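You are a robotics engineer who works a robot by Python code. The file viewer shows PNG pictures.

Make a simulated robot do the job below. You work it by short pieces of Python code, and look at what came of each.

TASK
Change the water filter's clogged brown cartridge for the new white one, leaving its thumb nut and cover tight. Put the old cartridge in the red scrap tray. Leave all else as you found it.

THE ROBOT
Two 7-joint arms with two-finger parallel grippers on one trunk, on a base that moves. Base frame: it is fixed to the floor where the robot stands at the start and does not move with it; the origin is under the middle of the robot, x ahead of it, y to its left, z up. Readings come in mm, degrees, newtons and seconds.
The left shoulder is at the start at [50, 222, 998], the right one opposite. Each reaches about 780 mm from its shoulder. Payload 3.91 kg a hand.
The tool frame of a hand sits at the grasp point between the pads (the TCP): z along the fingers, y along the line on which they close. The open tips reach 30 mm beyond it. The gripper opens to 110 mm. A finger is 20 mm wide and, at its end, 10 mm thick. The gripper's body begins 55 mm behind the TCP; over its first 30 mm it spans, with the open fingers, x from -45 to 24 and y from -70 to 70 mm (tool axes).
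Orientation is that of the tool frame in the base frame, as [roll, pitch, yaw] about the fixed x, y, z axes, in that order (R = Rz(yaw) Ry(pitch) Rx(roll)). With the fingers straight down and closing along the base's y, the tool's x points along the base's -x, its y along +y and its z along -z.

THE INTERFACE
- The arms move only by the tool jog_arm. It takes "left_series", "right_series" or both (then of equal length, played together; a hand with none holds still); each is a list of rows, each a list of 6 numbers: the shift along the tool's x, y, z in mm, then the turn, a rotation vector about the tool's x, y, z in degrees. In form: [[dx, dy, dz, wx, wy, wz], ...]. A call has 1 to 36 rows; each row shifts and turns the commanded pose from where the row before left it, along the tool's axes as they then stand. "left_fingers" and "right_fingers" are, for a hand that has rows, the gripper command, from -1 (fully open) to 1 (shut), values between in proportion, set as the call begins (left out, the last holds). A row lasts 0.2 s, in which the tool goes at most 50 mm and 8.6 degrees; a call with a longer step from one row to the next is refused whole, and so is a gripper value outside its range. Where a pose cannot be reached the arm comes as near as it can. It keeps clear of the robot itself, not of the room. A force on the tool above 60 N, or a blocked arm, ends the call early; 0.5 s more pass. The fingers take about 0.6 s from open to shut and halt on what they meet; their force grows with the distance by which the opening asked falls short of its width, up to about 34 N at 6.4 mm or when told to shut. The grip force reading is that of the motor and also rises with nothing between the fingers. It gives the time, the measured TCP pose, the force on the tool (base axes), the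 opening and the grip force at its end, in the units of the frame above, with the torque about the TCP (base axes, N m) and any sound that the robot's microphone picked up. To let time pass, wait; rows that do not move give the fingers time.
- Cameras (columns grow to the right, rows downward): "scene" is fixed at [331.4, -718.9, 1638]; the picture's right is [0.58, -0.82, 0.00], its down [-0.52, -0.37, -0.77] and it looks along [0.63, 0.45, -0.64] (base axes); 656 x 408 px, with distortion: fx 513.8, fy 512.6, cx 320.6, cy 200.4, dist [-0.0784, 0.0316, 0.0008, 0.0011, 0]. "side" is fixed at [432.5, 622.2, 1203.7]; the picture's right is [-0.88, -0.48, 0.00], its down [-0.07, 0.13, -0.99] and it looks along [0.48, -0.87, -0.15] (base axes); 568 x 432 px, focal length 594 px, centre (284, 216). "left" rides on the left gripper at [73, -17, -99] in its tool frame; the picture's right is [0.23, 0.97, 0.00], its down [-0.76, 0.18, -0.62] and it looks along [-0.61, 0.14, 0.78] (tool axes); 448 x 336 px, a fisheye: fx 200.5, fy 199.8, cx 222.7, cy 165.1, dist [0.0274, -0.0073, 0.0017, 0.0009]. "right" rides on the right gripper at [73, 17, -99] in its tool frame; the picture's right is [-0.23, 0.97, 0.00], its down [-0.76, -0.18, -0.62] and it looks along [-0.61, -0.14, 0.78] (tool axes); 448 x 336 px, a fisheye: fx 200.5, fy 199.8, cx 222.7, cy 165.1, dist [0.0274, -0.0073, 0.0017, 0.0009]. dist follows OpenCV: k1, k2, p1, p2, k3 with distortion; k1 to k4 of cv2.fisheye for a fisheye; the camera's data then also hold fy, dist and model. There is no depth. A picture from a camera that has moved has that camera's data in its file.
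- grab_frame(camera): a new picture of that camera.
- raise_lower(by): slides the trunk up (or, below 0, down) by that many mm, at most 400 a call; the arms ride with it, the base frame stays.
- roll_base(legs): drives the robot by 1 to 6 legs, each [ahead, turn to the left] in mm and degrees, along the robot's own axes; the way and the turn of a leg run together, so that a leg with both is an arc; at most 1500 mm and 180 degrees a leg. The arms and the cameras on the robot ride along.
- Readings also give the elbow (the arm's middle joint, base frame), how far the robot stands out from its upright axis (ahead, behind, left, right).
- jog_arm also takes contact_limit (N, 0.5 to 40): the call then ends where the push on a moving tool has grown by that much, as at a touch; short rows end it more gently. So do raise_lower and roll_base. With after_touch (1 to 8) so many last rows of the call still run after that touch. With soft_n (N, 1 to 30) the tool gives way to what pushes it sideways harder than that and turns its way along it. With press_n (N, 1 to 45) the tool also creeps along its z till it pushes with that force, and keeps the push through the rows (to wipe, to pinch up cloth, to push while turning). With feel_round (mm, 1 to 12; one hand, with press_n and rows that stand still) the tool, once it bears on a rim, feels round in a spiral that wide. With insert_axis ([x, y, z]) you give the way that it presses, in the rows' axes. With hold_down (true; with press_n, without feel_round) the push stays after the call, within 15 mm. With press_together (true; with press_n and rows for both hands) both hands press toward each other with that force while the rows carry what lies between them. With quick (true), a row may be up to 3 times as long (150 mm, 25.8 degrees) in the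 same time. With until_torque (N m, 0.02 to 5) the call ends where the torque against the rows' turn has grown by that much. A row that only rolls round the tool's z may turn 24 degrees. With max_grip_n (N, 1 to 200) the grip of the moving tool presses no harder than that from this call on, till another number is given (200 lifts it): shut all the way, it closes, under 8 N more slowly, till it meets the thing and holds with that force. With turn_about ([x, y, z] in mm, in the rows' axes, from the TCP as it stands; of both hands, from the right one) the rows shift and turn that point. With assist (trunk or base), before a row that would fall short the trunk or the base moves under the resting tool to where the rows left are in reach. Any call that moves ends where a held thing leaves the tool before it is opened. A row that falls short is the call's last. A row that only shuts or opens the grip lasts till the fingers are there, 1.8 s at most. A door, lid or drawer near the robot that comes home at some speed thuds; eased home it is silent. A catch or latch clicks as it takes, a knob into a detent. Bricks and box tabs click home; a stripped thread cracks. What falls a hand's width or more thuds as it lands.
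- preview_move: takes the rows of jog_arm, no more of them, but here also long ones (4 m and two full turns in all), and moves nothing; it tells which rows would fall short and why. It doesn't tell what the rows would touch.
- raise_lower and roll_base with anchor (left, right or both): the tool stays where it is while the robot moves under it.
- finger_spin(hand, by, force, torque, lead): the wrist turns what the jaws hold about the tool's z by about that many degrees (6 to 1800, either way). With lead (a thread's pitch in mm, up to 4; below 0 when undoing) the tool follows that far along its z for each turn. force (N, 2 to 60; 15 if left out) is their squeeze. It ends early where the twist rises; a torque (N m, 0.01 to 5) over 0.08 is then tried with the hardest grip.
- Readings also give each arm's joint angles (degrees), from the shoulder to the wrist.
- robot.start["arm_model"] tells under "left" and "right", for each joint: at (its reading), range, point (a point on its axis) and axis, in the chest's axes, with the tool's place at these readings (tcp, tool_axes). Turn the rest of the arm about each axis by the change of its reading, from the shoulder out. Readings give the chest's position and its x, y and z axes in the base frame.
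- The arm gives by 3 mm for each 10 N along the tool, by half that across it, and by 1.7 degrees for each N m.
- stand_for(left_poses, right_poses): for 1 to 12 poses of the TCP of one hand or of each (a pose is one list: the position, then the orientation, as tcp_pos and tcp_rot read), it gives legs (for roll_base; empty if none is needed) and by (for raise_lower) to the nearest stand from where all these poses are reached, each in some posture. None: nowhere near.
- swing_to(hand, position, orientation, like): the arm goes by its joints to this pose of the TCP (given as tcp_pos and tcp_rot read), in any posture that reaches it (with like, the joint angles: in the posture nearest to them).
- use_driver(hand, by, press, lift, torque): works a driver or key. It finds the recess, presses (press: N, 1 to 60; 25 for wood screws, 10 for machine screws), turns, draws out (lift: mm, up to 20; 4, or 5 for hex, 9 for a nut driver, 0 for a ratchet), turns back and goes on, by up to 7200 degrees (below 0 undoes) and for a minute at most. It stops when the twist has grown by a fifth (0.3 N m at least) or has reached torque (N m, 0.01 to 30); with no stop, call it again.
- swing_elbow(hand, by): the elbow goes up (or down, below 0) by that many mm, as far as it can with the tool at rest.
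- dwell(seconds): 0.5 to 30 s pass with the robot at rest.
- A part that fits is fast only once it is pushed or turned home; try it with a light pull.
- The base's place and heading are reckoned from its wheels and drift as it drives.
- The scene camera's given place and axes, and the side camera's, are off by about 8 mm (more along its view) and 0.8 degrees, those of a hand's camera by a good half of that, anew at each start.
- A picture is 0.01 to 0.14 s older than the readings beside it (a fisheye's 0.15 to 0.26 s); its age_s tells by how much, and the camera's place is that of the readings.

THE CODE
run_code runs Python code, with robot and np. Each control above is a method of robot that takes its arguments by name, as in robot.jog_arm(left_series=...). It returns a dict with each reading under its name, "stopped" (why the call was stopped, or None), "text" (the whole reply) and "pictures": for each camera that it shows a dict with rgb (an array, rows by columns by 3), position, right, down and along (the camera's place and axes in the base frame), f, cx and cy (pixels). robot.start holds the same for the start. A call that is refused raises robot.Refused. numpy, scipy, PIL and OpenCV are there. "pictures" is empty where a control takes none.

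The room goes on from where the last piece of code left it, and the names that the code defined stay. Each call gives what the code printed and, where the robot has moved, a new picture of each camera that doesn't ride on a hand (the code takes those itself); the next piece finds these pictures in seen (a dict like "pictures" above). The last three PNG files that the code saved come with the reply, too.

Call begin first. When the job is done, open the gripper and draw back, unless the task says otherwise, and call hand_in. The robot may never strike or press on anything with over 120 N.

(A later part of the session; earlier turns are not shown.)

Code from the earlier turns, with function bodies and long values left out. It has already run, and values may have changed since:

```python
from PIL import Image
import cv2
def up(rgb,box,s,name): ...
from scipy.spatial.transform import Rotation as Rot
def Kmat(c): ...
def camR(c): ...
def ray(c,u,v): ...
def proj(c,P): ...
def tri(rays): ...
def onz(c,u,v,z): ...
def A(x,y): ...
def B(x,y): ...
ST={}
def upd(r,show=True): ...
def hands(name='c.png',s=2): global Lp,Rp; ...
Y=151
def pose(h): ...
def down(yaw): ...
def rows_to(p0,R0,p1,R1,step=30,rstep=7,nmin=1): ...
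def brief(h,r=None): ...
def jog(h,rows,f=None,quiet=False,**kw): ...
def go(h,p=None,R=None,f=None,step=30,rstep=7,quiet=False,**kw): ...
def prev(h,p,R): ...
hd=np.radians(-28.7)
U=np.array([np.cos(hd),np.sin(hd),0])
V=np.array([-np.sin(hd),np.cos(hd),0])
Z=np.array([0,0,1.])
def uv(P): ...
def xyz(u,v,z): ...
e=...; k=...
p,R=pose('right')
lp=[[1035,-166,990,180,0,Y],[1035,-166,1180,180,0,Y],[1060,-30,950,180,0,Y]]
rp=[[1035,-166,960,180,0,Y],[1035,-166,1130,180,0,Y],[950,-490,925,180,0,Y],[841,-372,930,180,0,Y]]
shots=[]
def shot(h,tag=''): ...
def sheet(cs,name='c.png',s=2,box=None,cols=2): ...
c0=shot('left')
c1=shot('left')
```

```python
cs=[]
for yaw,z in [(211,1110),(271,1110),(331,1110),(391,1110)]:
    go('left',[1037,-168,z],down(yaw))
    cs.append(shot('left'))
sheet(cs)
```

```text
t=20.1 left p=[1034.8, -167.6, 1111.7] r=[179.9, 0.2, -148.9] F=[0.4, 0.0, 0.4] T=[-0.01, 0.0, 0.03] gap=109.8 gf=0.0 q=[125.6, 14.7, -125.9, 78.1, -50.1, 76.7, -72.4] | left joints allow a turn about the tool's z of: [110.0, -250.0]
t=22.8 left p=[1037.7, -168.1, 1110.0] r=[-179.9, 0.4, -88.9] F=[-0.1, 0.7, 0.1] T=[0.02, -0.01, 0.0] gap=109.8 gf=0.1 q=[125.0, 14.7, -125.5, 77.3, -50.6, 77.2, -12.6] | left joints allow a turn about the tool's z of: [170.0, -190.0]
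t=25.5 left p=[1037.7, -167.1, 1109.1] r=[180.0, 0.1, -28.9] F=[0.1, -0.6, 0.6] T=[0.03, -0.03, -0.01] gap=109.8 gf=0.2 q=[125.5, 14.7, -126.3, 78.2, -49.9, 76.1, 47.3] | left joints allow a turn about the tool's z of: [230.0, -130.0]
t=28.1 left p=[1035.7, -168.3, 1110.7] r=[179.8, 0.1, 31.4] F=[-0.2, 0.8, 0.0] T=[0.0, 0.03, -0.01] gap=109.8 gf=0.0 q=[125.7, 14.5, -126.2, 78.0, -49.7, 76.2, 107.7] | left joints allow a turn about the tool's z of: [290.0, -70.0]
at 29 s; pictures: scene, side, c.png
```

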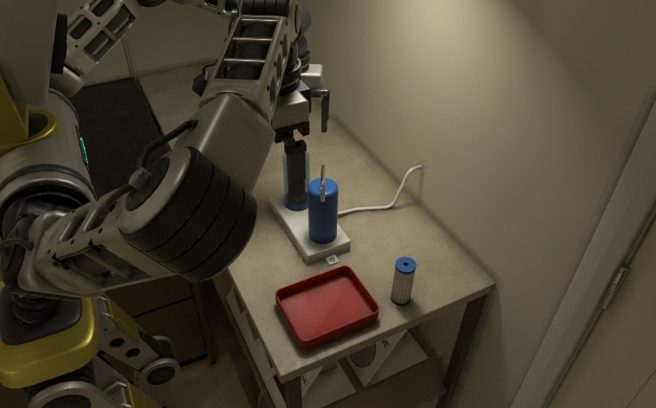

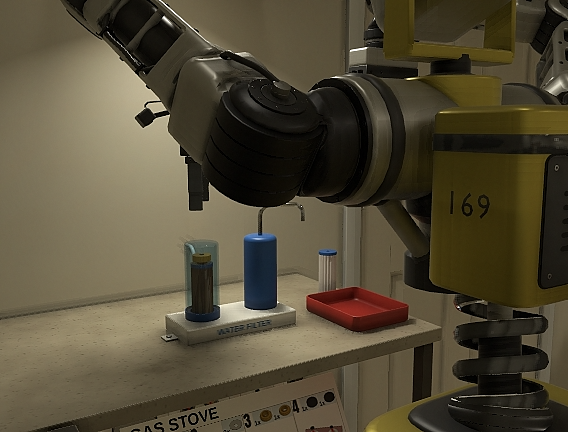

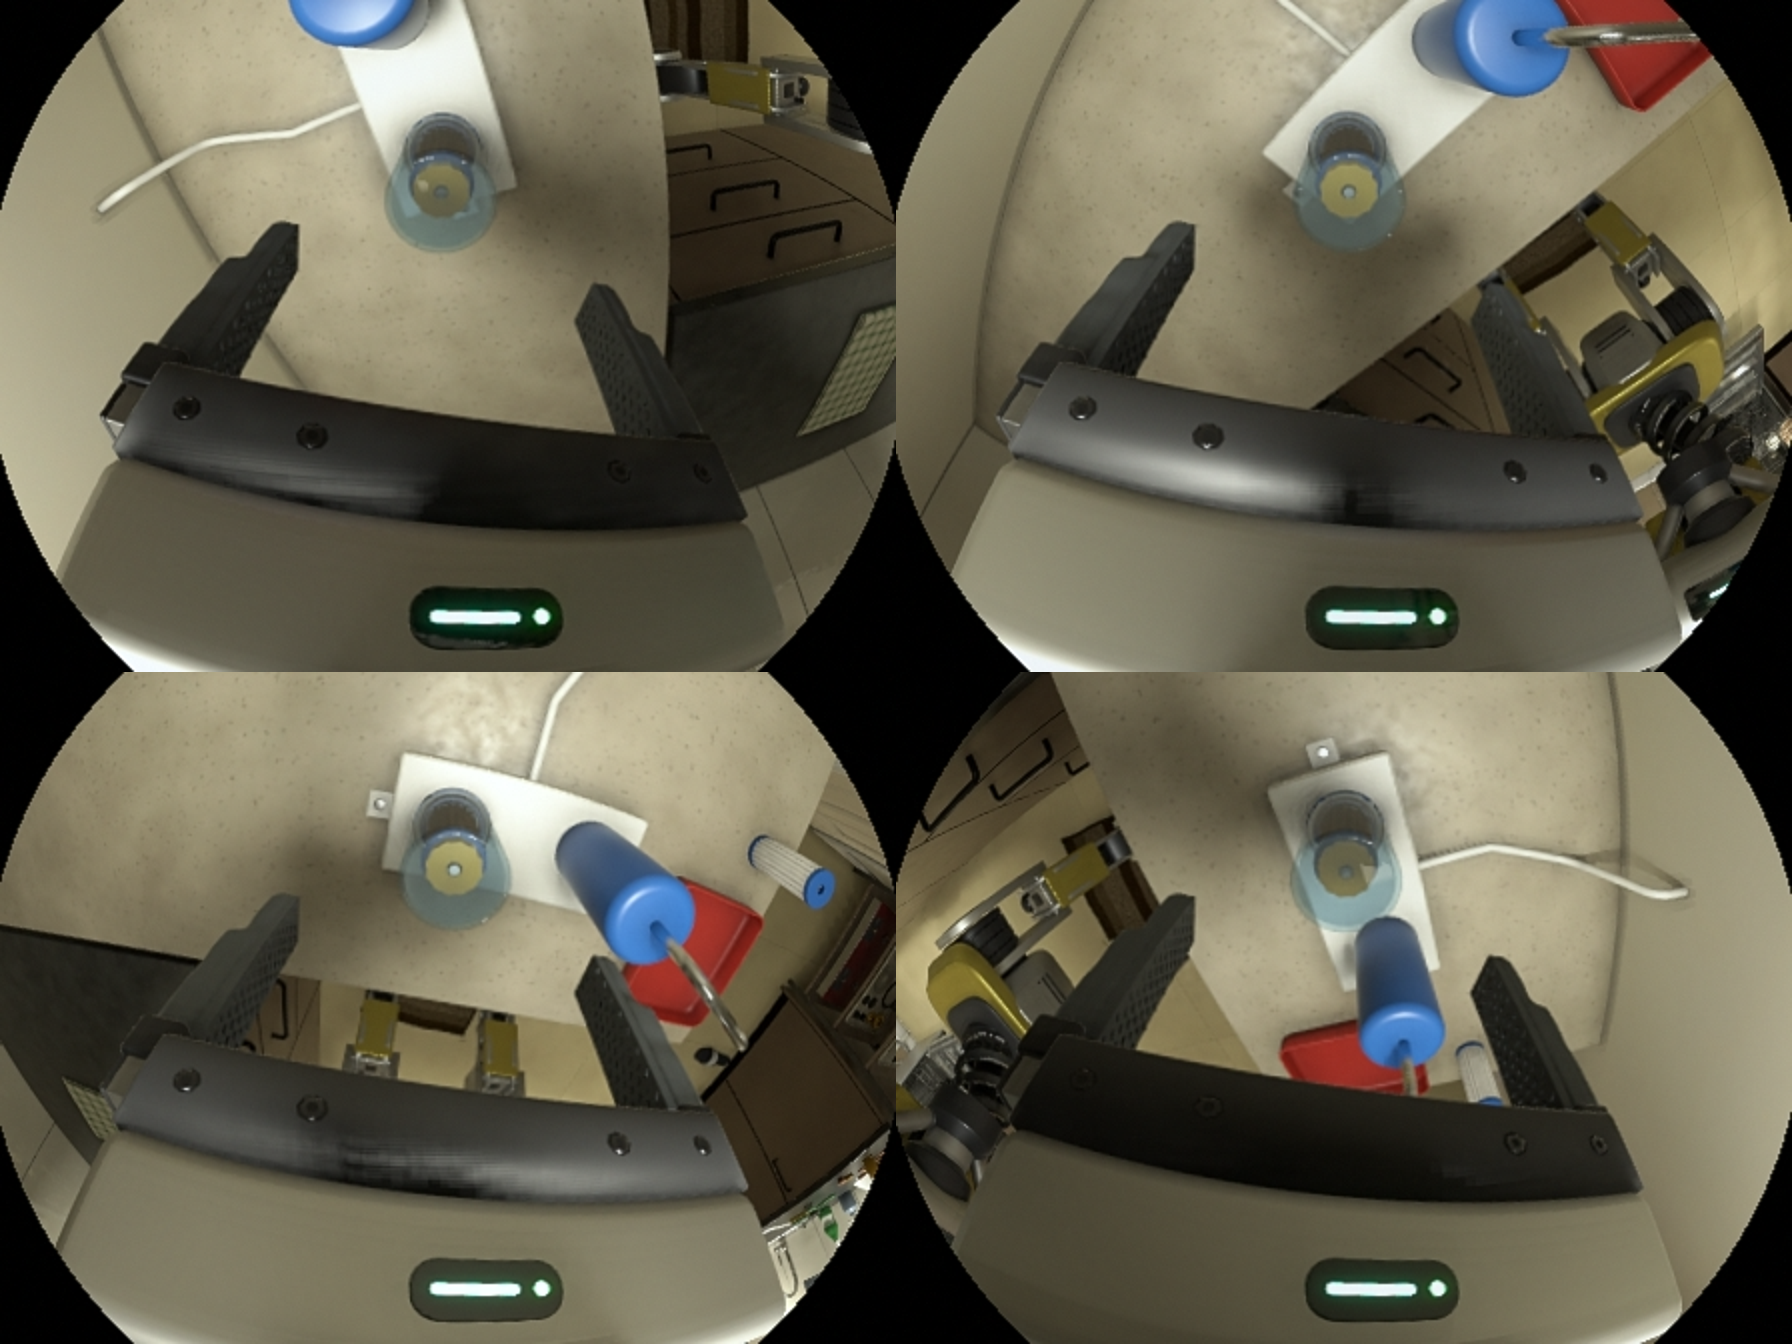

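```python
obs={ # name: {shot index:(u,v)}
'rod':{0:(438/2,160/2),1:((1336-896)/2,209/2),2:(441/2,191/2),3:((1349-896)/2,191/2),4:(454/2,(870-672)/2),5:((1346-896)/2,(871-672)/2)},
'tabL':{0:(498/2,142/2),1:((1409-896)/2,168/2),4:(380/2,(803-672)/2),5:((1323-896)/2,(751-672)/2)},
'new':{0:(130/2,183/2),1:((965-896)/2,226/2),4:(821/2,(889-672)/2)},
}
def zooms(items,name='z.png',w=12,s=12,cols=7):
    from PIL import ImageDraw
    n=len(items);o=Image.new('RGB',(2*w*s*min(cols,n),2*w*s*((n+cols-1)//cols)))
    for i,(c,(u,v)) in enumerate(items):
        M=np.array([[1/s,0,u-w+0.5/s],[0,1/s,v-w+0.5/s]])
        a=cv2.warpAffine(np.ascontiguousarray(c['rgb']),M,(2*w*s,2*w*s),flags=cv2.INTER_CUBIC|cv2.WARP_INVERSE_MAP)
        im=Image.fromarray(a);d=ImageDraw.Draw(im);m=w*s
        for t in (1,-1):
            d.line([m+t*10,m,m+t*60,m],fill=(255,0,0));d.line([m,m+t*10,m,m+t*60],fill=(255,0,0))
        d.point([m,m],fill=(255,0,0))
        o.paste(im,((i%cols)*2*w*s,(i//cols)*2*w*s))
    o.save(name)
for k in obs:
    for i in obs[k]: obs[k][i]=(obs[k][i][0]-0.25,obs[k][i][1]-0.25)
zooms([(shots[i],p) for k in obs for i,p in obs[k].items()],cols=5)
for k in obs: print(k,*tri([ray(shots[i],*p) for i,p in obs[k].items()]))
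```

```text
rod [1036.9 -172.   997.1] [2.5 1.1 1.2 1.5 0.3 0.8]
tabL [1066.9 -117.2  862. ] [3.2 1.4 1.1 0.9]
new [ 949.2 -482.9  955.9] [2.5 0.4 2.1]
at 29 s; pictures: z.png
```

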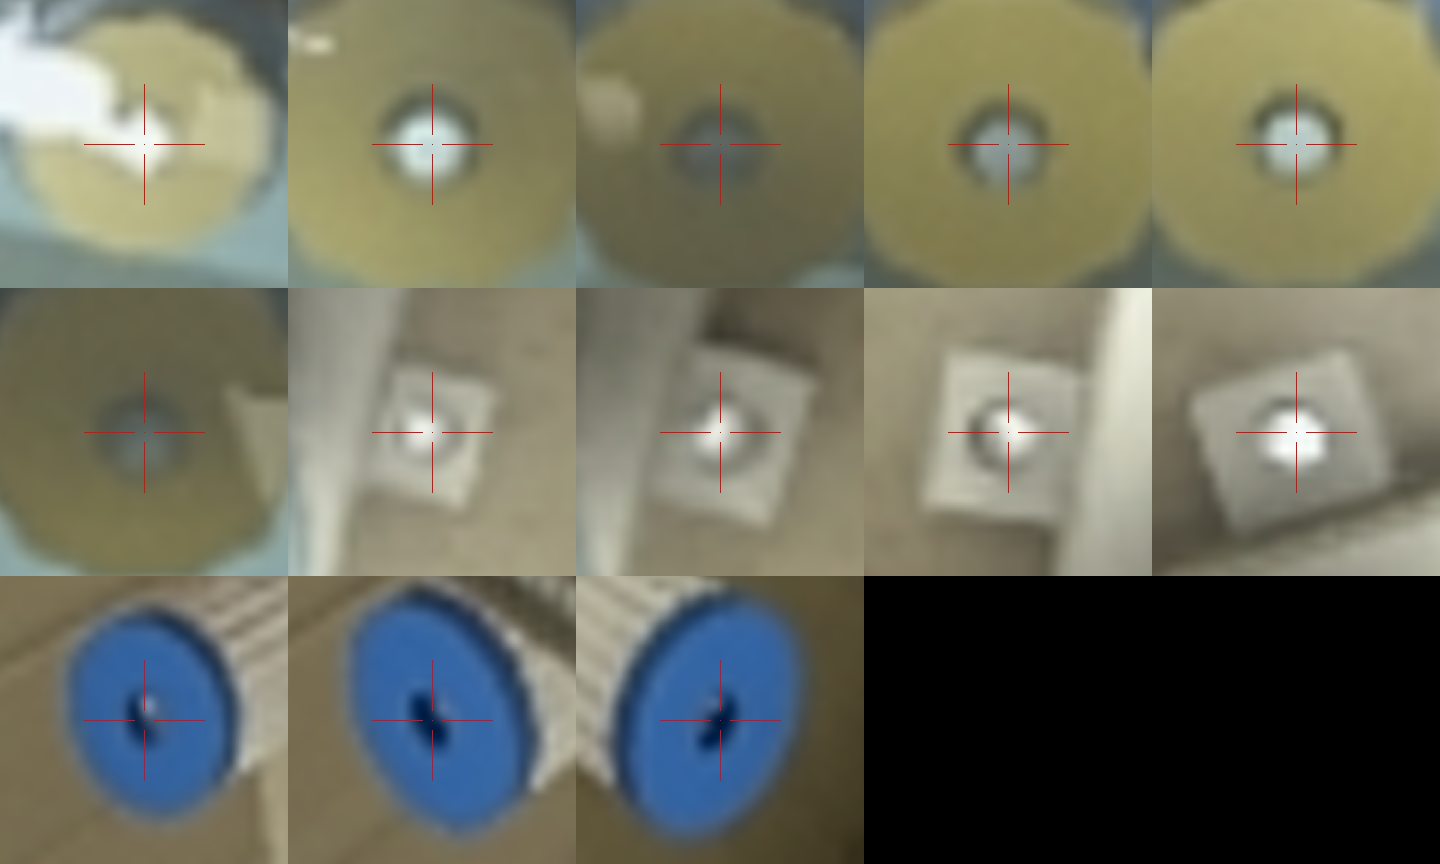

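```python
from scipy.optimize import least_squares
obs['rod'][3]=(obs['rod'][3][0]-0.25,obs['rod'][3][1]+0.4); obs['rod'][5]=(obs['rod'][5][0],obs['rod'][5][1]+0.5); obs['rod'][2]=(obs['rod'][2][0],obs['rod'][2][1]+0.4);obs['rod'][1]=(obs['rod'][1][0],obs['rod'][1][1]+0.2)
def H(x,y): return ((x%896)/2-0.25,(y%672)/2-0.25)
obs['cFL']={0:H(501,98),1:H(1417,110),2:H(517,187),4:H(383,867),5:H(1268,788)}
obs['cBL']={3:H(1263,153),4:H(402,753),5:H(1389,752)}
obs['wall']={0:H(322,364),2:H(99,211),5:H(1687,893)}
CAL={'left':np.zeros(6),'right':np.zeros(6)}
def fix(c,x=None):
    x=CAL[c['hand']] if x is None else x
    d=dict(c); Rt=c['Rt']
    d['position']=np.array(c['position'])+Rt.apply(x[:3])
    dR=Rot.from_rotvec(Rt.apply(x[3:]),degrees=True)
    for k in('right','down','along'): d[k]=dR.apply(np.array(c[k],float))
    return d
def bundle(obs,hand):
    names=list(obs); P0=np.concatenate([tri([ray(shots[i],*p) for i,p in obs[k].items()])[0] for k in names])
    ids=sorted({i for k in obs for i in obs[k]})
    def res(x):
        r=[x[:3]/3.0,x[3:6]/0.5]
        e=x[6+3*len(names):].reshape(-1,6)
        r+= [(e[:,:3]/0.4).ravel(),(e[:,3:]/0.08).ravel()]
        cams={i:fix(shots[i],x[:6]+e[j]) for j,i in enumerate(ids)}
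        for j,k in enumerate(names):
            for i,p in obs[k].items(): r.append((proj(cams[i],x[6+3*j:9+3*j])[0]-p)/(0.3 if k in('rod','tabL','new') else 0.7))
        return np.concatenate(r)
    s=least_squares(res,np.r_[np.zeros(6),P0,np.zeros(6*len(ids))])
    sd=np.sqrt(np.diag(np.linalg.inv(s.jac.T@s.jac)))
    print('cal',s.x[:6].round(2).tolist(),'sd',sd[:6].round(2).tolist(),'cost',s.cost,len(s.fun)-len(s.x))
    out={}
    for j,k in enumerate(names): out[k]=s.x[6+3*j:9+3*j]; print(k,out[k],sd[6+3*j:9+3*j])
    print(s.x[6+3*len(names):].reshape(-1,6).round(2).tolist())
    return s.x[:6],out
CAL['left'],PT=bundle(obs,'left')
from PIL import ImageDraw
def circ(P,r,n=60,R=None):
    t=np.linspace(0,2*np.pi,n); q=np.c_[r*np.cos(t),r*np.sin(t),0*t]
    if R is not None: q=R.apply(q)
    return np.array(P)+q
def overlay(c,curves,box,s=5,raw=False):
    cc=c if raw or 'hand' not in c else fix(c)
    im=Image.fromarray(c['rgb']).crop(box); im=im.resize((im.width*s,im.height*s),Image.BICUBIC); d=ImageDraw.Draw(im)
    for cu in curves:
        q=(proj(cc,cu)+0.5-np.array(box[:2]))*s
        for x,y in q: d.ellipse([x-0.7,y-0.7,x+0.7,y+0.7],fill=(255,0,0))
    return im
def cat(ims,name='c.png'):
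    o=Image.new('RGB',(sum(i.width for i in ims),max(i.height for i in ims)));x=0
    for i in ims: o.paste(i,(x,0));x+=i.width
    o.save(name)
ax=PT['rod'][:2]
cur=[circ([*ax,PT['rod'][2]],15),circ([*ax,1018],28),circ([*ax,888],28)]
cat([overlay(shots[i],cur,(180,45,270,145),6) for i in(1,3,4)])
c=shots[1]
tips=[c['tcp']+c['Rt'].apply([[x,y,z] for x in(-10,10) for z in np.linspace(-20,30,6)]) for y in (-55,55)]
cat([overlay(c,tips,(60,90,380,240),4)],'d.png')
```

```text
cal [0.41, 0.78, 0.26, 0.23, -0.14, 0.0] sd [1.72, 0.81, 3.0, 0.1, 0.28, 0.49] cost 17.07579880516305 30
rod [1036.9 -172.2  998.2] [0.3 0.3 4.1]
tabL [1066.6 -118.   861.7] [0.7 0.8 5.9]
new [ 948.5 -486.4  954.2] [2.9 4.  4.4]
cFL [1016.7 -105.2  883.3] [0.9 1.1 5.9]
cBL [1102.4 -152.6  888.1] [1.1 1.  6.5]
wall [1228.4 -371.7  967.7] [3.9 3.9 5.2]
[[-0.25, -0.65, -0.02, 0.17, -0.06, 0.01], [0.38, -0.04, 0.15, -0.05, 0.08, 0.02], [-0.11, 0.45, -0.05, -0.07, -0.01, -0.02], [-0.36, -0.26, -0.12, 0.04, -0.06, 0.02], [0.0, 0.23, -0.03, -0.05, -0.0, 0.0], [0.35, 0.29, 0.06, -0.05, 0.05, -0.02]]
at 29 s; pictures: c.png, d.png
```

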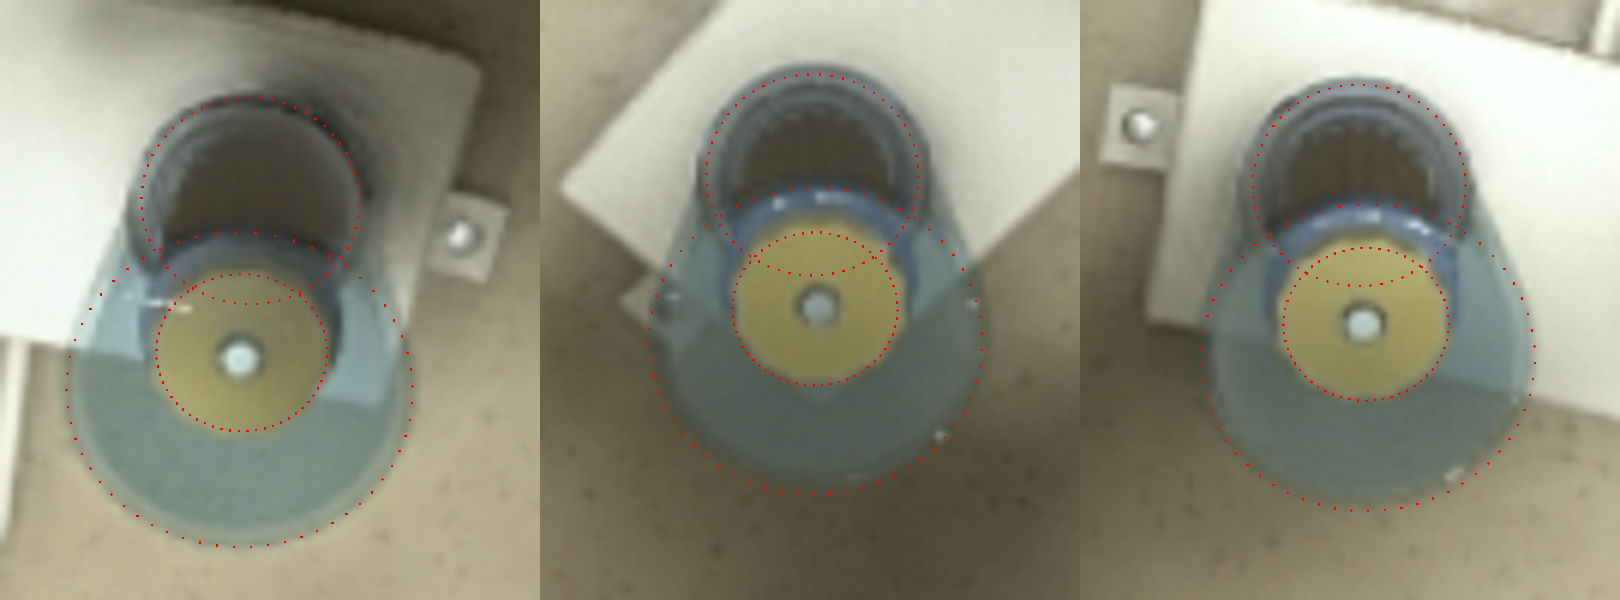

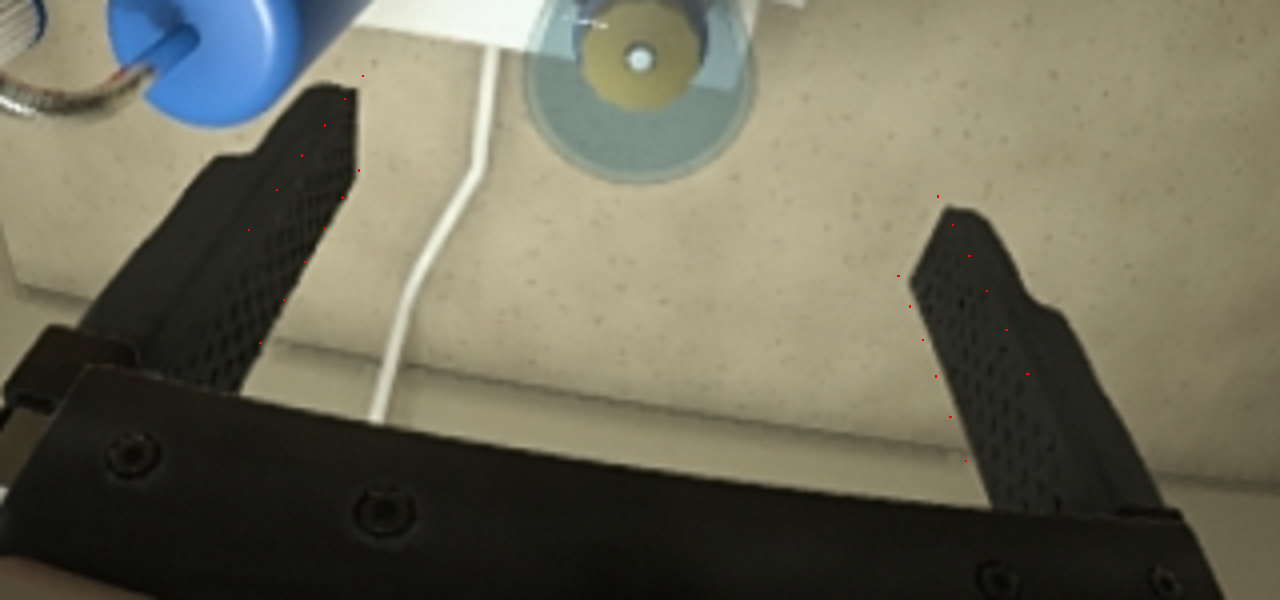

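```python
AX=np.array([1036.9,-172.2])
go('left',[*AX,1100],down(271),quiet=True)
go('left',[*AX,1100],down(151),f=1,quiet=True)
go('left',[*AX,1065],down(151))
cA=shot('left')
r=jog('left',[[0,0,2,0,0,0]]*16,contact_limit=3)
sd=robot.grab_frame(camera='side')['pictures']['side']
cB=shot('left'); brief('left')
jog('left',[[0,0,-20,0,0,0]]*2)
up(sd['rgb'],(150,170,290,350),5,'a.png'); sheet([cA,cB])
```

```text
t=37.5 left p=[1036.4, -173.0, 1064.9] r=[-179.8, -0.2, 151.1] F=[-0.3, -0.1, -0.1] T=[0.0, 0.0, -0.02] gap=0.0 gf=25.1 q=[103.8, 21.2, -100.1, 79.3, -76.2, 87.5, -123.0] | left joints allow a turn about the tool's z of: [50.0, -310.0]
t=40.7 left p=[1035.7, -172.5, 1047.8] r=[-179.8, -0.1, 151.1] F=[0.1, 0.8, -0.2] T=[0.03, -0.03, 0.03] gap=0.0 gf=25.4 q=[102.2, 21.4, -100.7, 80.1, -77.5, 85.9, -122.6] STOPPED: stopped in row 11 (left hand): the force on the tool changed by as much as was asked; the commanded pose now lies on the row's line, as far along as the tool got | left joints allow a turn about the tool's z of: [50.0, -310.0] ; stopped in row 11 (left hand): the force on the tool changed by as much as was asked; the commanded pose now lies on the row's line, as far along as the tool got
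t=41.2 left p=[1036.0, -170.8, 1048.3] r=[-179.8, -0.1, 151.1] F=[1.1, -0.4, 0.3] T=[0.0, -0.02, 0.01] gap=0.0 gf=25.3 q=[102.2, 21.6, -100.7, 80.4, -77.5, 85.8, -122.5]
t=42.0 left p=[1035.9, -171.8, 1087.4] r=[-179.8, -0.1, 151.1] F=[0.2, 0.1, 0.3] T=[0.01, -0.01, -0.02] gap=0.0 gf=25.8 q=[105.5, 21.3, -98.4, 78.8, -75.1, 90.2, -123.3] | left joints allow a turn about the tool's z of: [50.0, -310.0]
at 42 s; pictures: scene, side, a.png, c.png
```

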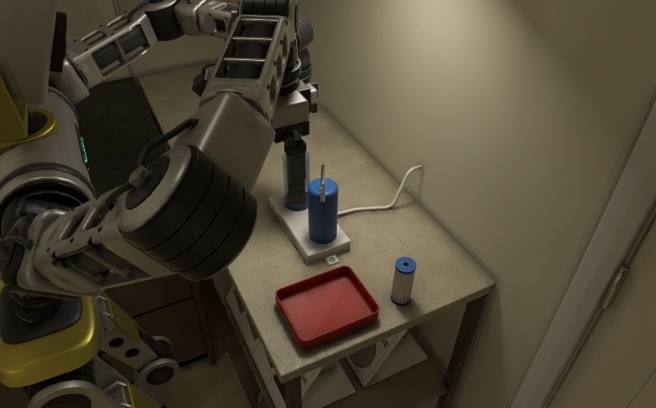

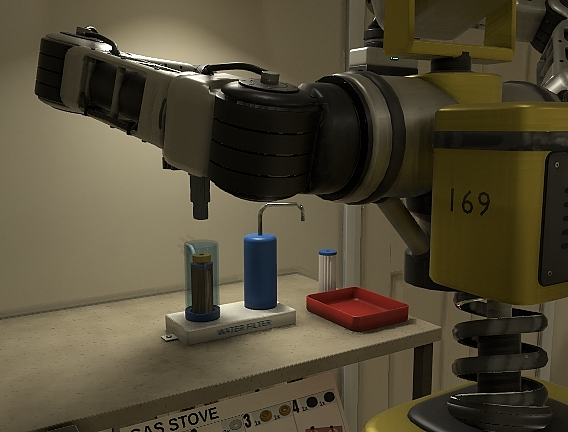

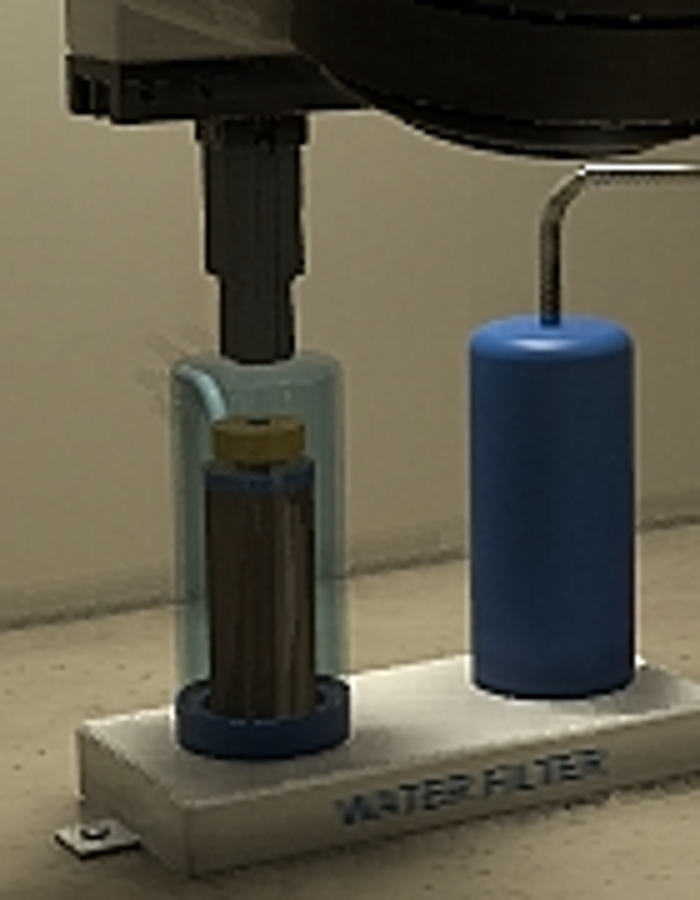

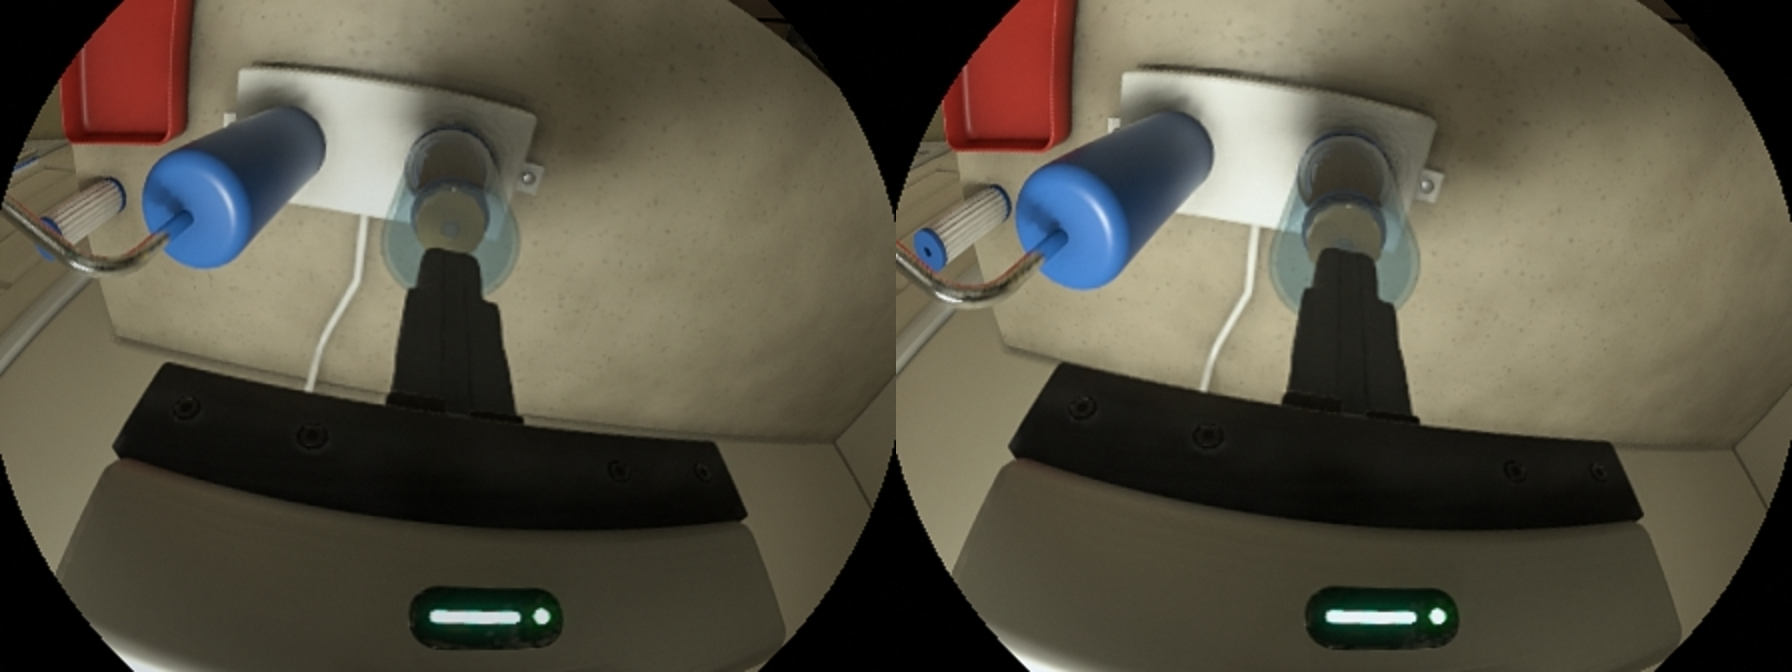

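```python
CMD={}
def sync(h): CMD[h]=[*pose(h),1]
def jog(h,rows,f=None,quiet=False,trust=True,**kw):
    a={h+'_series':rows}
    if f is not None: a[h+'_fingers']=f
    r=upd(robot.jog_arm(**a,**kw),False)
    p,R,n=CMD[h]
    for w in rows:
        p=p+R.apply(w[:3]); R=R*Rot.from_rotvec(w[3:],degrees=True)
    pm,Rm=pose(h)
    special=any(k in kw for k in('press_n','soft_n','turn_about','assist'))
    if r.get('stopped') or special: CMD[h]=[pm,Rm,1]
    else:
        F=np.linalg.norm(ST[h+'_wrist_force'])
        if np.linalg.norm(pm-p)>4+0.35*F: print('!! off command by',pm-p); 
        if F<3 and np.linalg.norm(ST[h+'_ft_torque'])<0.15:
            g=max(1/(n+1),0.2); p=p+g*(pm-p); R=R*Rot.from_rotvec(g*(R.inv()*Rm).as_rotvec()); n+=1
        CMD[h]=[p,R,n]
    if not quiet or r.get('stopped'): brief(h,r)
    return r
def go(h,p=None,R=None,f=None,step=30,rstep=7,quiet=False,hold=0,**kw):
    p0,R0,_=CMD[h]
    rows=rows_to(p0,R0,p0 if p is None else p,R0 if R is None else R,step,rstep)+[[0]*6]*hold
    for i in range(0,len(rows),36):
        r=jog(h,rows[i:i+36],f,quiet,**kw)
        if r.get('stopped'): break
    return r
def brief(h,r=None):
    s=f"t={ST['time_s']} {h} p={ST[h+'_tcp_pos']} r={ST[h+'_tcp_rot']} F={ST[h+'_wrist_force']} T={ST[h+'_ft_torque']} gap={ST[h+'_finger_gap']} gf={ST[h+'_finger_force']} q7={ST[h+'_joint angles'][6]}"
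    if r is not None:
        known=('time_s','left_','right_','trunk travel','robot x','stands out','chest ','left joints','right joints')
        ex=[l for l in r['text'].split('\n') if not l.startswith(known)]
        if ex: s+=' | '+' ; '.join(ex)
        elif r.get('stopped'): s+=f" STOPPED: {r['stopped']}"
    print(s)
def G(mm): return float(np.clip(1-2*mm/110,-1,1))
STILL=[0]*6
sync('left');sync('right')
go('left',[*AX,1080],down(151),f=G(80),hold=3)
go('left',[*AX,1060],down(151))
go('left',[*AX,1045],down(151))
r=go('left',[*AX,1003],down(151),step=8,contact_limit=5,hold=3)
print(r['text'])
cA=shot('left')
jog('left',[STILL]*8,f=1,max_grip_n=10)
cB=shot('left');brief('left')
sheet([cA,cB])
```

```text
t=42.9 left p=[1036.3, -172.4, 1078.6] r=[180.0, 0.0, 151.1] F=[-0.2, 0.5, 1.3] T=[-0.02, 0.04, -0.01] gap=79.4 gf=0.0 q7=-123.3
t=43.6 left p=[1037.6, -171.5, 1060.0] r=[179.9, 0.0, 151.1] F=[-0.1, -0.1, -0.5] T=[-0.01, -0.02, 0.0] gap=79.4 gf=0.1 q7=-122.7
t=44.1 left p=[1037.9, -172.2, 1045.6] r=[180.0, 0.0, 151.1] F=[-0.4, 0.6, 0.2] T=[-0.03, -0.02, -0.02] gap=79.4 gf=0.1 q7=-122.4
t=46.5 left p=[1037.2, -171.0, 1004.2] r=[179.9, 0.0, 150.9] F=[0.2, -1.3, -0.2] T=[0.02, 0.01, 0.0] gap=79.4 gf=0.0 q7=-122.0
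time_s: 46.5
left_tcp_pos: [1037.2, -171.0, 1004.2]
left_tcp_rot: [179.9, 0.0, 150.9]
left_wrist_force: [0.2, -1.3, -0.2]
left_mean force: [0.24, 0.05, -0.05]
left_ft_torque: [0.02, 0.01, 0.0]
left_finger_gap: 79.4
left_finger_force: 0.0
left_joint angles: [97.5, 21.4, -102.1, 80.6, -81.6, 82.2, -122.0]
left_elbow: [1004.5, 110.1, 1231.7]
right_tcp_pos: [781.3, -338.5, 1230.8]
right_tcp_rot: [179.6, 0.4, 150.6]
right_wrist_force: [-0.7, -0.3, -0.9]
right_mean force: [-0.34, 0.04, 0.03]
right_ft_torque: [0.0, -0.03, 0.01]
right_finger_gap: 109.9
right_finger_force: 0.1
right_joint angles: [141.6, 45.5, -109.7, 107.0, -51.5, 97.7, -121.7]
right_elbow: [524.6, -461.9, 1368.9]
left joints allow a turn about the tool's z of: [50.0, -300.0]
trunk travel left (down, up): [-440.0, 43.0]
robot x, y, heading: [560.7, -1.1, -29.2]
stands out: [548.0, 293.0, 380.0, 490.0]
chest position: [560.2, -0.5, 1198.4]
chest axes: [[0.8736, -0.4866, 0.0], [0.4866, 0.8736, 0.0], [0.0, 0.0, 1.0]]
t=50.2 left p=[1037.4, -171.7, 1003.7] r=[179.9, 0.1, 150.6] F=[-0.9, -0.8, 0.1] T=[-0.02, -0.02, -0.05] gap=57.7 gf=7.5 q7=-122.4
t=50.8 left p=[1037.4, -171.7, 1003.7] r=[179.9, 0.1, 150.6] F=[-1.3, -1.1, -0.2] T=[-0.04, 0.0, -0.06] gap=57.7 gf=7.7 q7=-122.4
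at 51 s; pictures: scene, side, c.png
```

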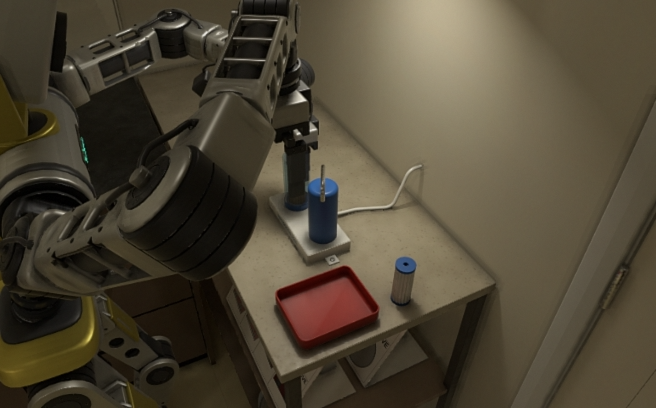

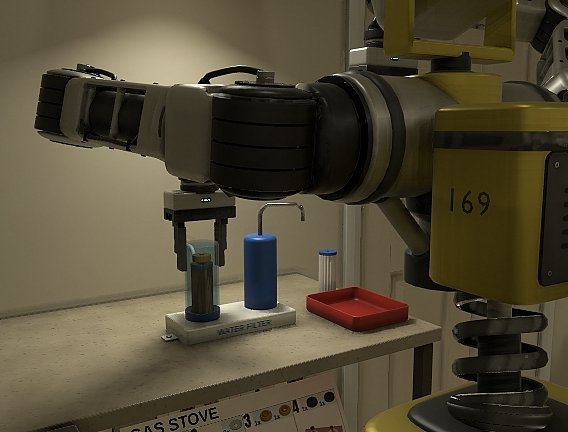

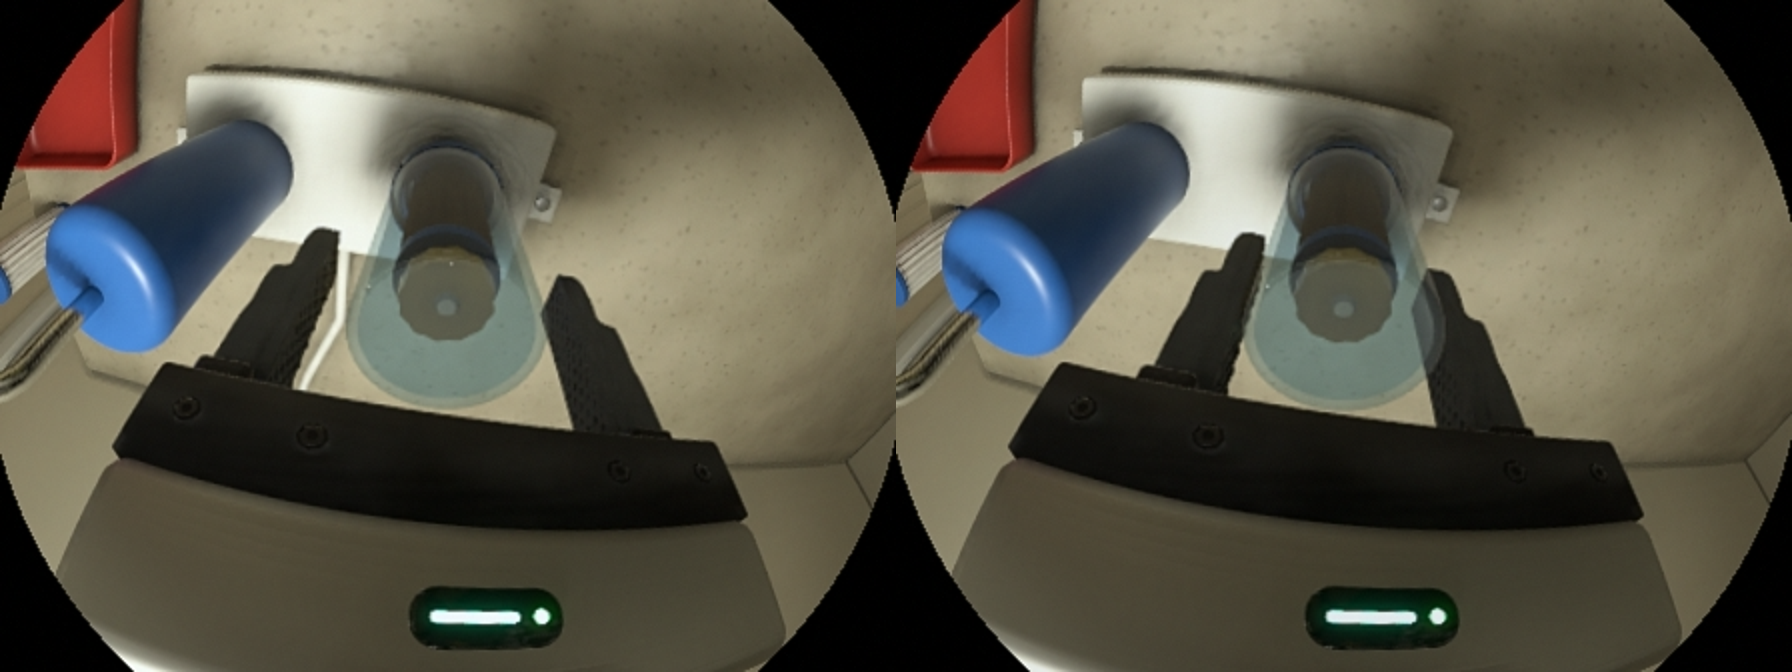

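```python
def brief(h,r=None):
    F=ST[h+'_wrist_force']; m=''
    if r is not None and h+'_mean force' in r: F=r[h+'_mean force']; m='m'
    s=f"t={ST['time_s']} {h} p={ST[h+'_tcp_pos']} r={ST[h+'_tcp_rot']} F{m}={F} T={ST[h+'_ft_torque']} gap={ST[h+'_finger_gap']} gf={ST[h+'_finger_force']} q7={ST[h+'_joint angles'][6]}"
    if r is not None:
        known=('time_s','left_','right_','trunk travel','robot x','stands out','chest ','left joints','right joints')
        ex=[l for l in r['text'].split('\n') if not l.startswith(known)]
        if ex: s+=' | '+' ; '.join(ex)
        elif r.get('stopped'): s+=f" STOPPED: {r['stopped']}"
    print(s)
jog('left',[STILL]*4,f=1,max_grip_n=200)
for i in range(3):
    r=jog('left',[[0,0,0,0,0,-2.5]]*4+[STILL]*3,until_torque=1.5)
    if r['stopped']: break
cB=shot('left'); sheet([cB])
up(robot.grab_frame(camera='side')['pictures']['side']['rgb'],(150,170,290,350),5,'a.png')
```

```text
t=51.6 left p=[1037.3, -171.8, 1003.7] r=[179.9, 0.1, 150.6] Fm=[-0.27, -0.79, 0.17] T=[0.03, -0.01, -0.02] gap=57.7 gf=33.1 q7=-122.4
t=53.1 left p=[1037.5, -171.5, 1003.7] r=[179.9, 0.0, 160.4] Fm=[-0.11, -0.02, -0.15] T=[0.0, 0.03, -0.21] gap=57.7 gf=33.1 q7=-112.7
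t=54.6 left p=[1037.5, -171.2, 1003.8] r=[179.9, 0.0, 170.6] Fm=[1.84, 2.09, 0.08] T=[0.01, 0.03, -0.14] gap=57.7 gf=33.0 q7=-102.6
t=56.1 left p=[1037.4, -170.0, 1004.0] r=[180.0, 0.1, -179.3] Fm=[2.26, 1.57, 0.8] T=[-0.02, 0.01, -0.06] gap=57.7 gf=32.6 q7=-92.4
at 57 s; pictures: scene, side, c.png, a.png
```

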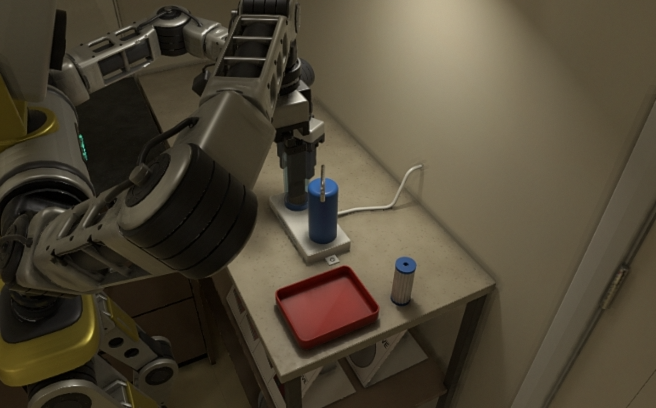

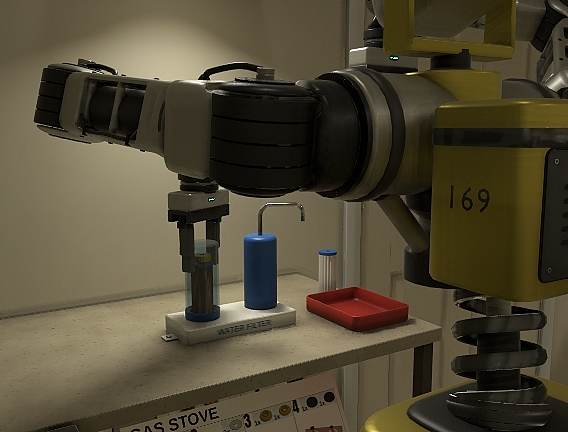

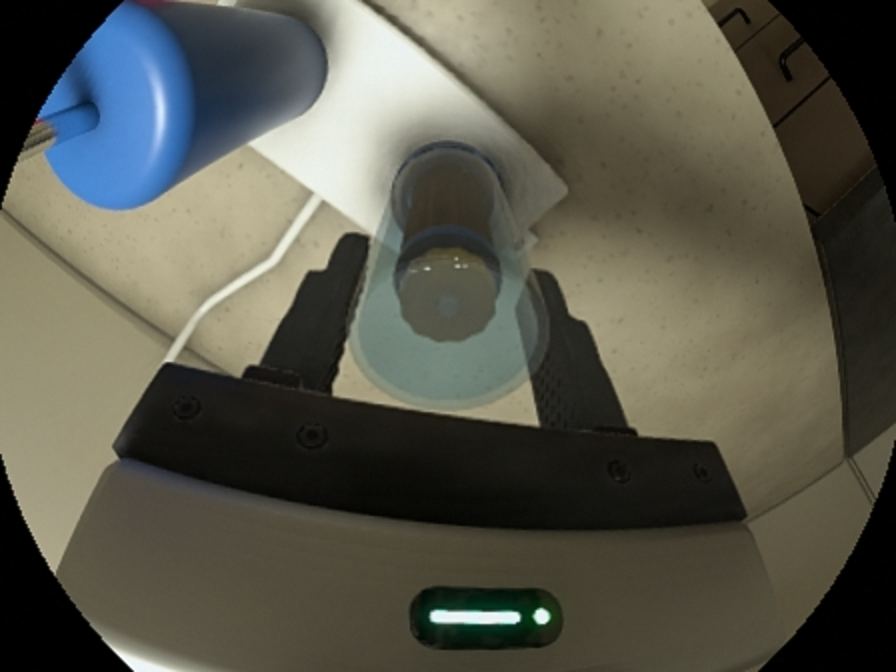

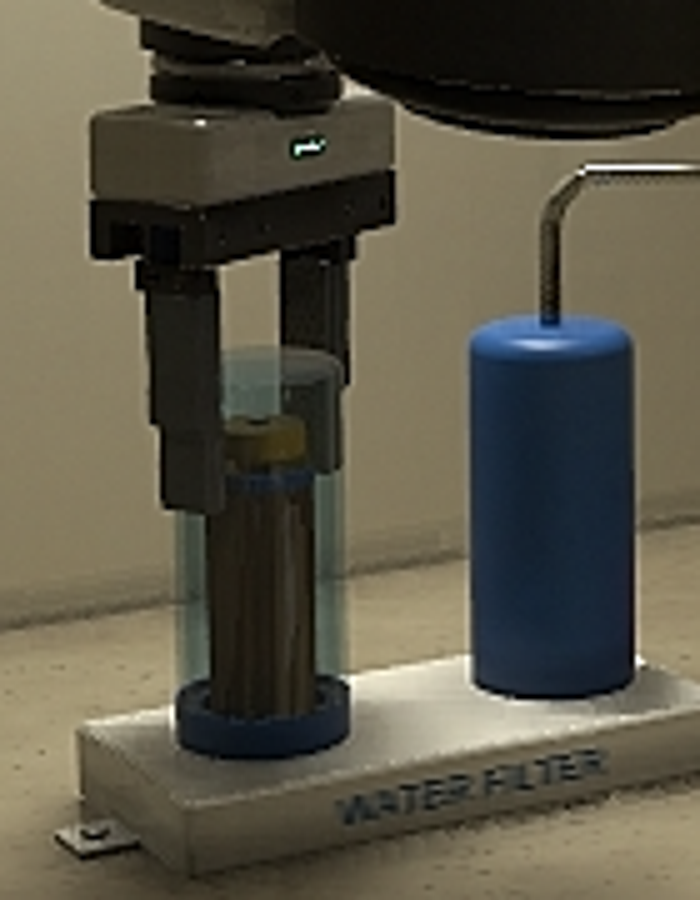

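```python
def meanF(h,r): return np.array(r.get(h+'_mean force',ST[h+'_wrist_force']),float)
LOG=[]
def turn_follow(h,total,stepdeg,Fz_target=0.,lead=0.,tq=1.0,gain=0.7,F=np.zeros(3)):
    n=int(round(abs(total)/stepdeg)); s=np.sign(total)*stepdeg
    for i in range(n):
        R=CMD[h][1]
        d=np.array([0.15*F[0],0.15*F[1],0.3*(F[2]-Fz_target)])*gain
        d=np.clip(d,-1.5,1.5); d[2]+=-s/360*lead
        k=max(2,int(np.ceil(stepdeg/8)))
        rows=[[*map(float,R.inv().apply(d)),0,0,0]]+[[0,0,0,0,0,float(s/k)]]*k+[STILL]*3
        r=jog(h,rows,until_torque=tq); F=meanF(h,r)
        LOG.append((h,s,ST[h+'_tcp_pos'],ST[h+'_tcp_rot'],F,ST[h+'_ft_torque']))
        if r['stopped'] or np.linalg.norm(F)>15: break
    return F
F=turn_follow('left',-120,20,Fz_target=-1.0,lead=3,F=np.array([2.2,1.6,0.8]))
cB=shot('left'); sheet([cB])
up(robot.grab_frame(camera='side')['pictures']['side']['rgb'],(150,170,290,350),5,'a.png')
```

```text
t=58.1 left p=[1038.5, -170.6, 1004.2] r=[179.8, 0.0, -159.2] Fm=[0.36, 3.52, 0.28] T=[-0.05, -0.06, -0.06] gap=57.7 gf=32.8 q7=-72.4
t=59.6 left p=[1038.2, -170.1, 1004.3] r=[179.8, 0.0, -139.1] Fm=[-2.35, 4.99, -0.35] T=[-0.08, -0.09, -0.03] gap=57.7 gf=32.6 q7=-52.7
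t=61.1 left p=[1037.4, -169.0, 1004.3] r=[179.9, 0.0, -119.2] Fm=[-1.24, 2.84, -0.07] T=[0.0, -0.06, -0.04] gap=57.7 gf=32.6 q7=-32.7
t=62.6 left p=[1035.9, -169.2, 1005.5] r=[179.9, 0.0, -99.1] Fm=[-1.59, 2.24, -0.11] T=[-0.09, -0.1, -0.01] gap=57.7 gf=33.3 q7=-12.6
t=64.1 left p=[1035.8, -169.0, 1004.7] r=[179.8, 0.1, -79.2] Fm=[-3.15, 4.76, 0.1] T=[-0.06, -0.04, -0.06] gap=57.7 gf=32.3 q7=7.0
t=65.6 left p=[1035.3, -169.8, 1004.2] r=[179.9, 0.2, -59.3] Fm=[-2.89, 0.45, -0.33] T=[-0.01, -0.1, -0.06] gap=57.7 gf=32.7 q7=27.0
at 66 s; pictures: scene, side, c.png, a.png
```

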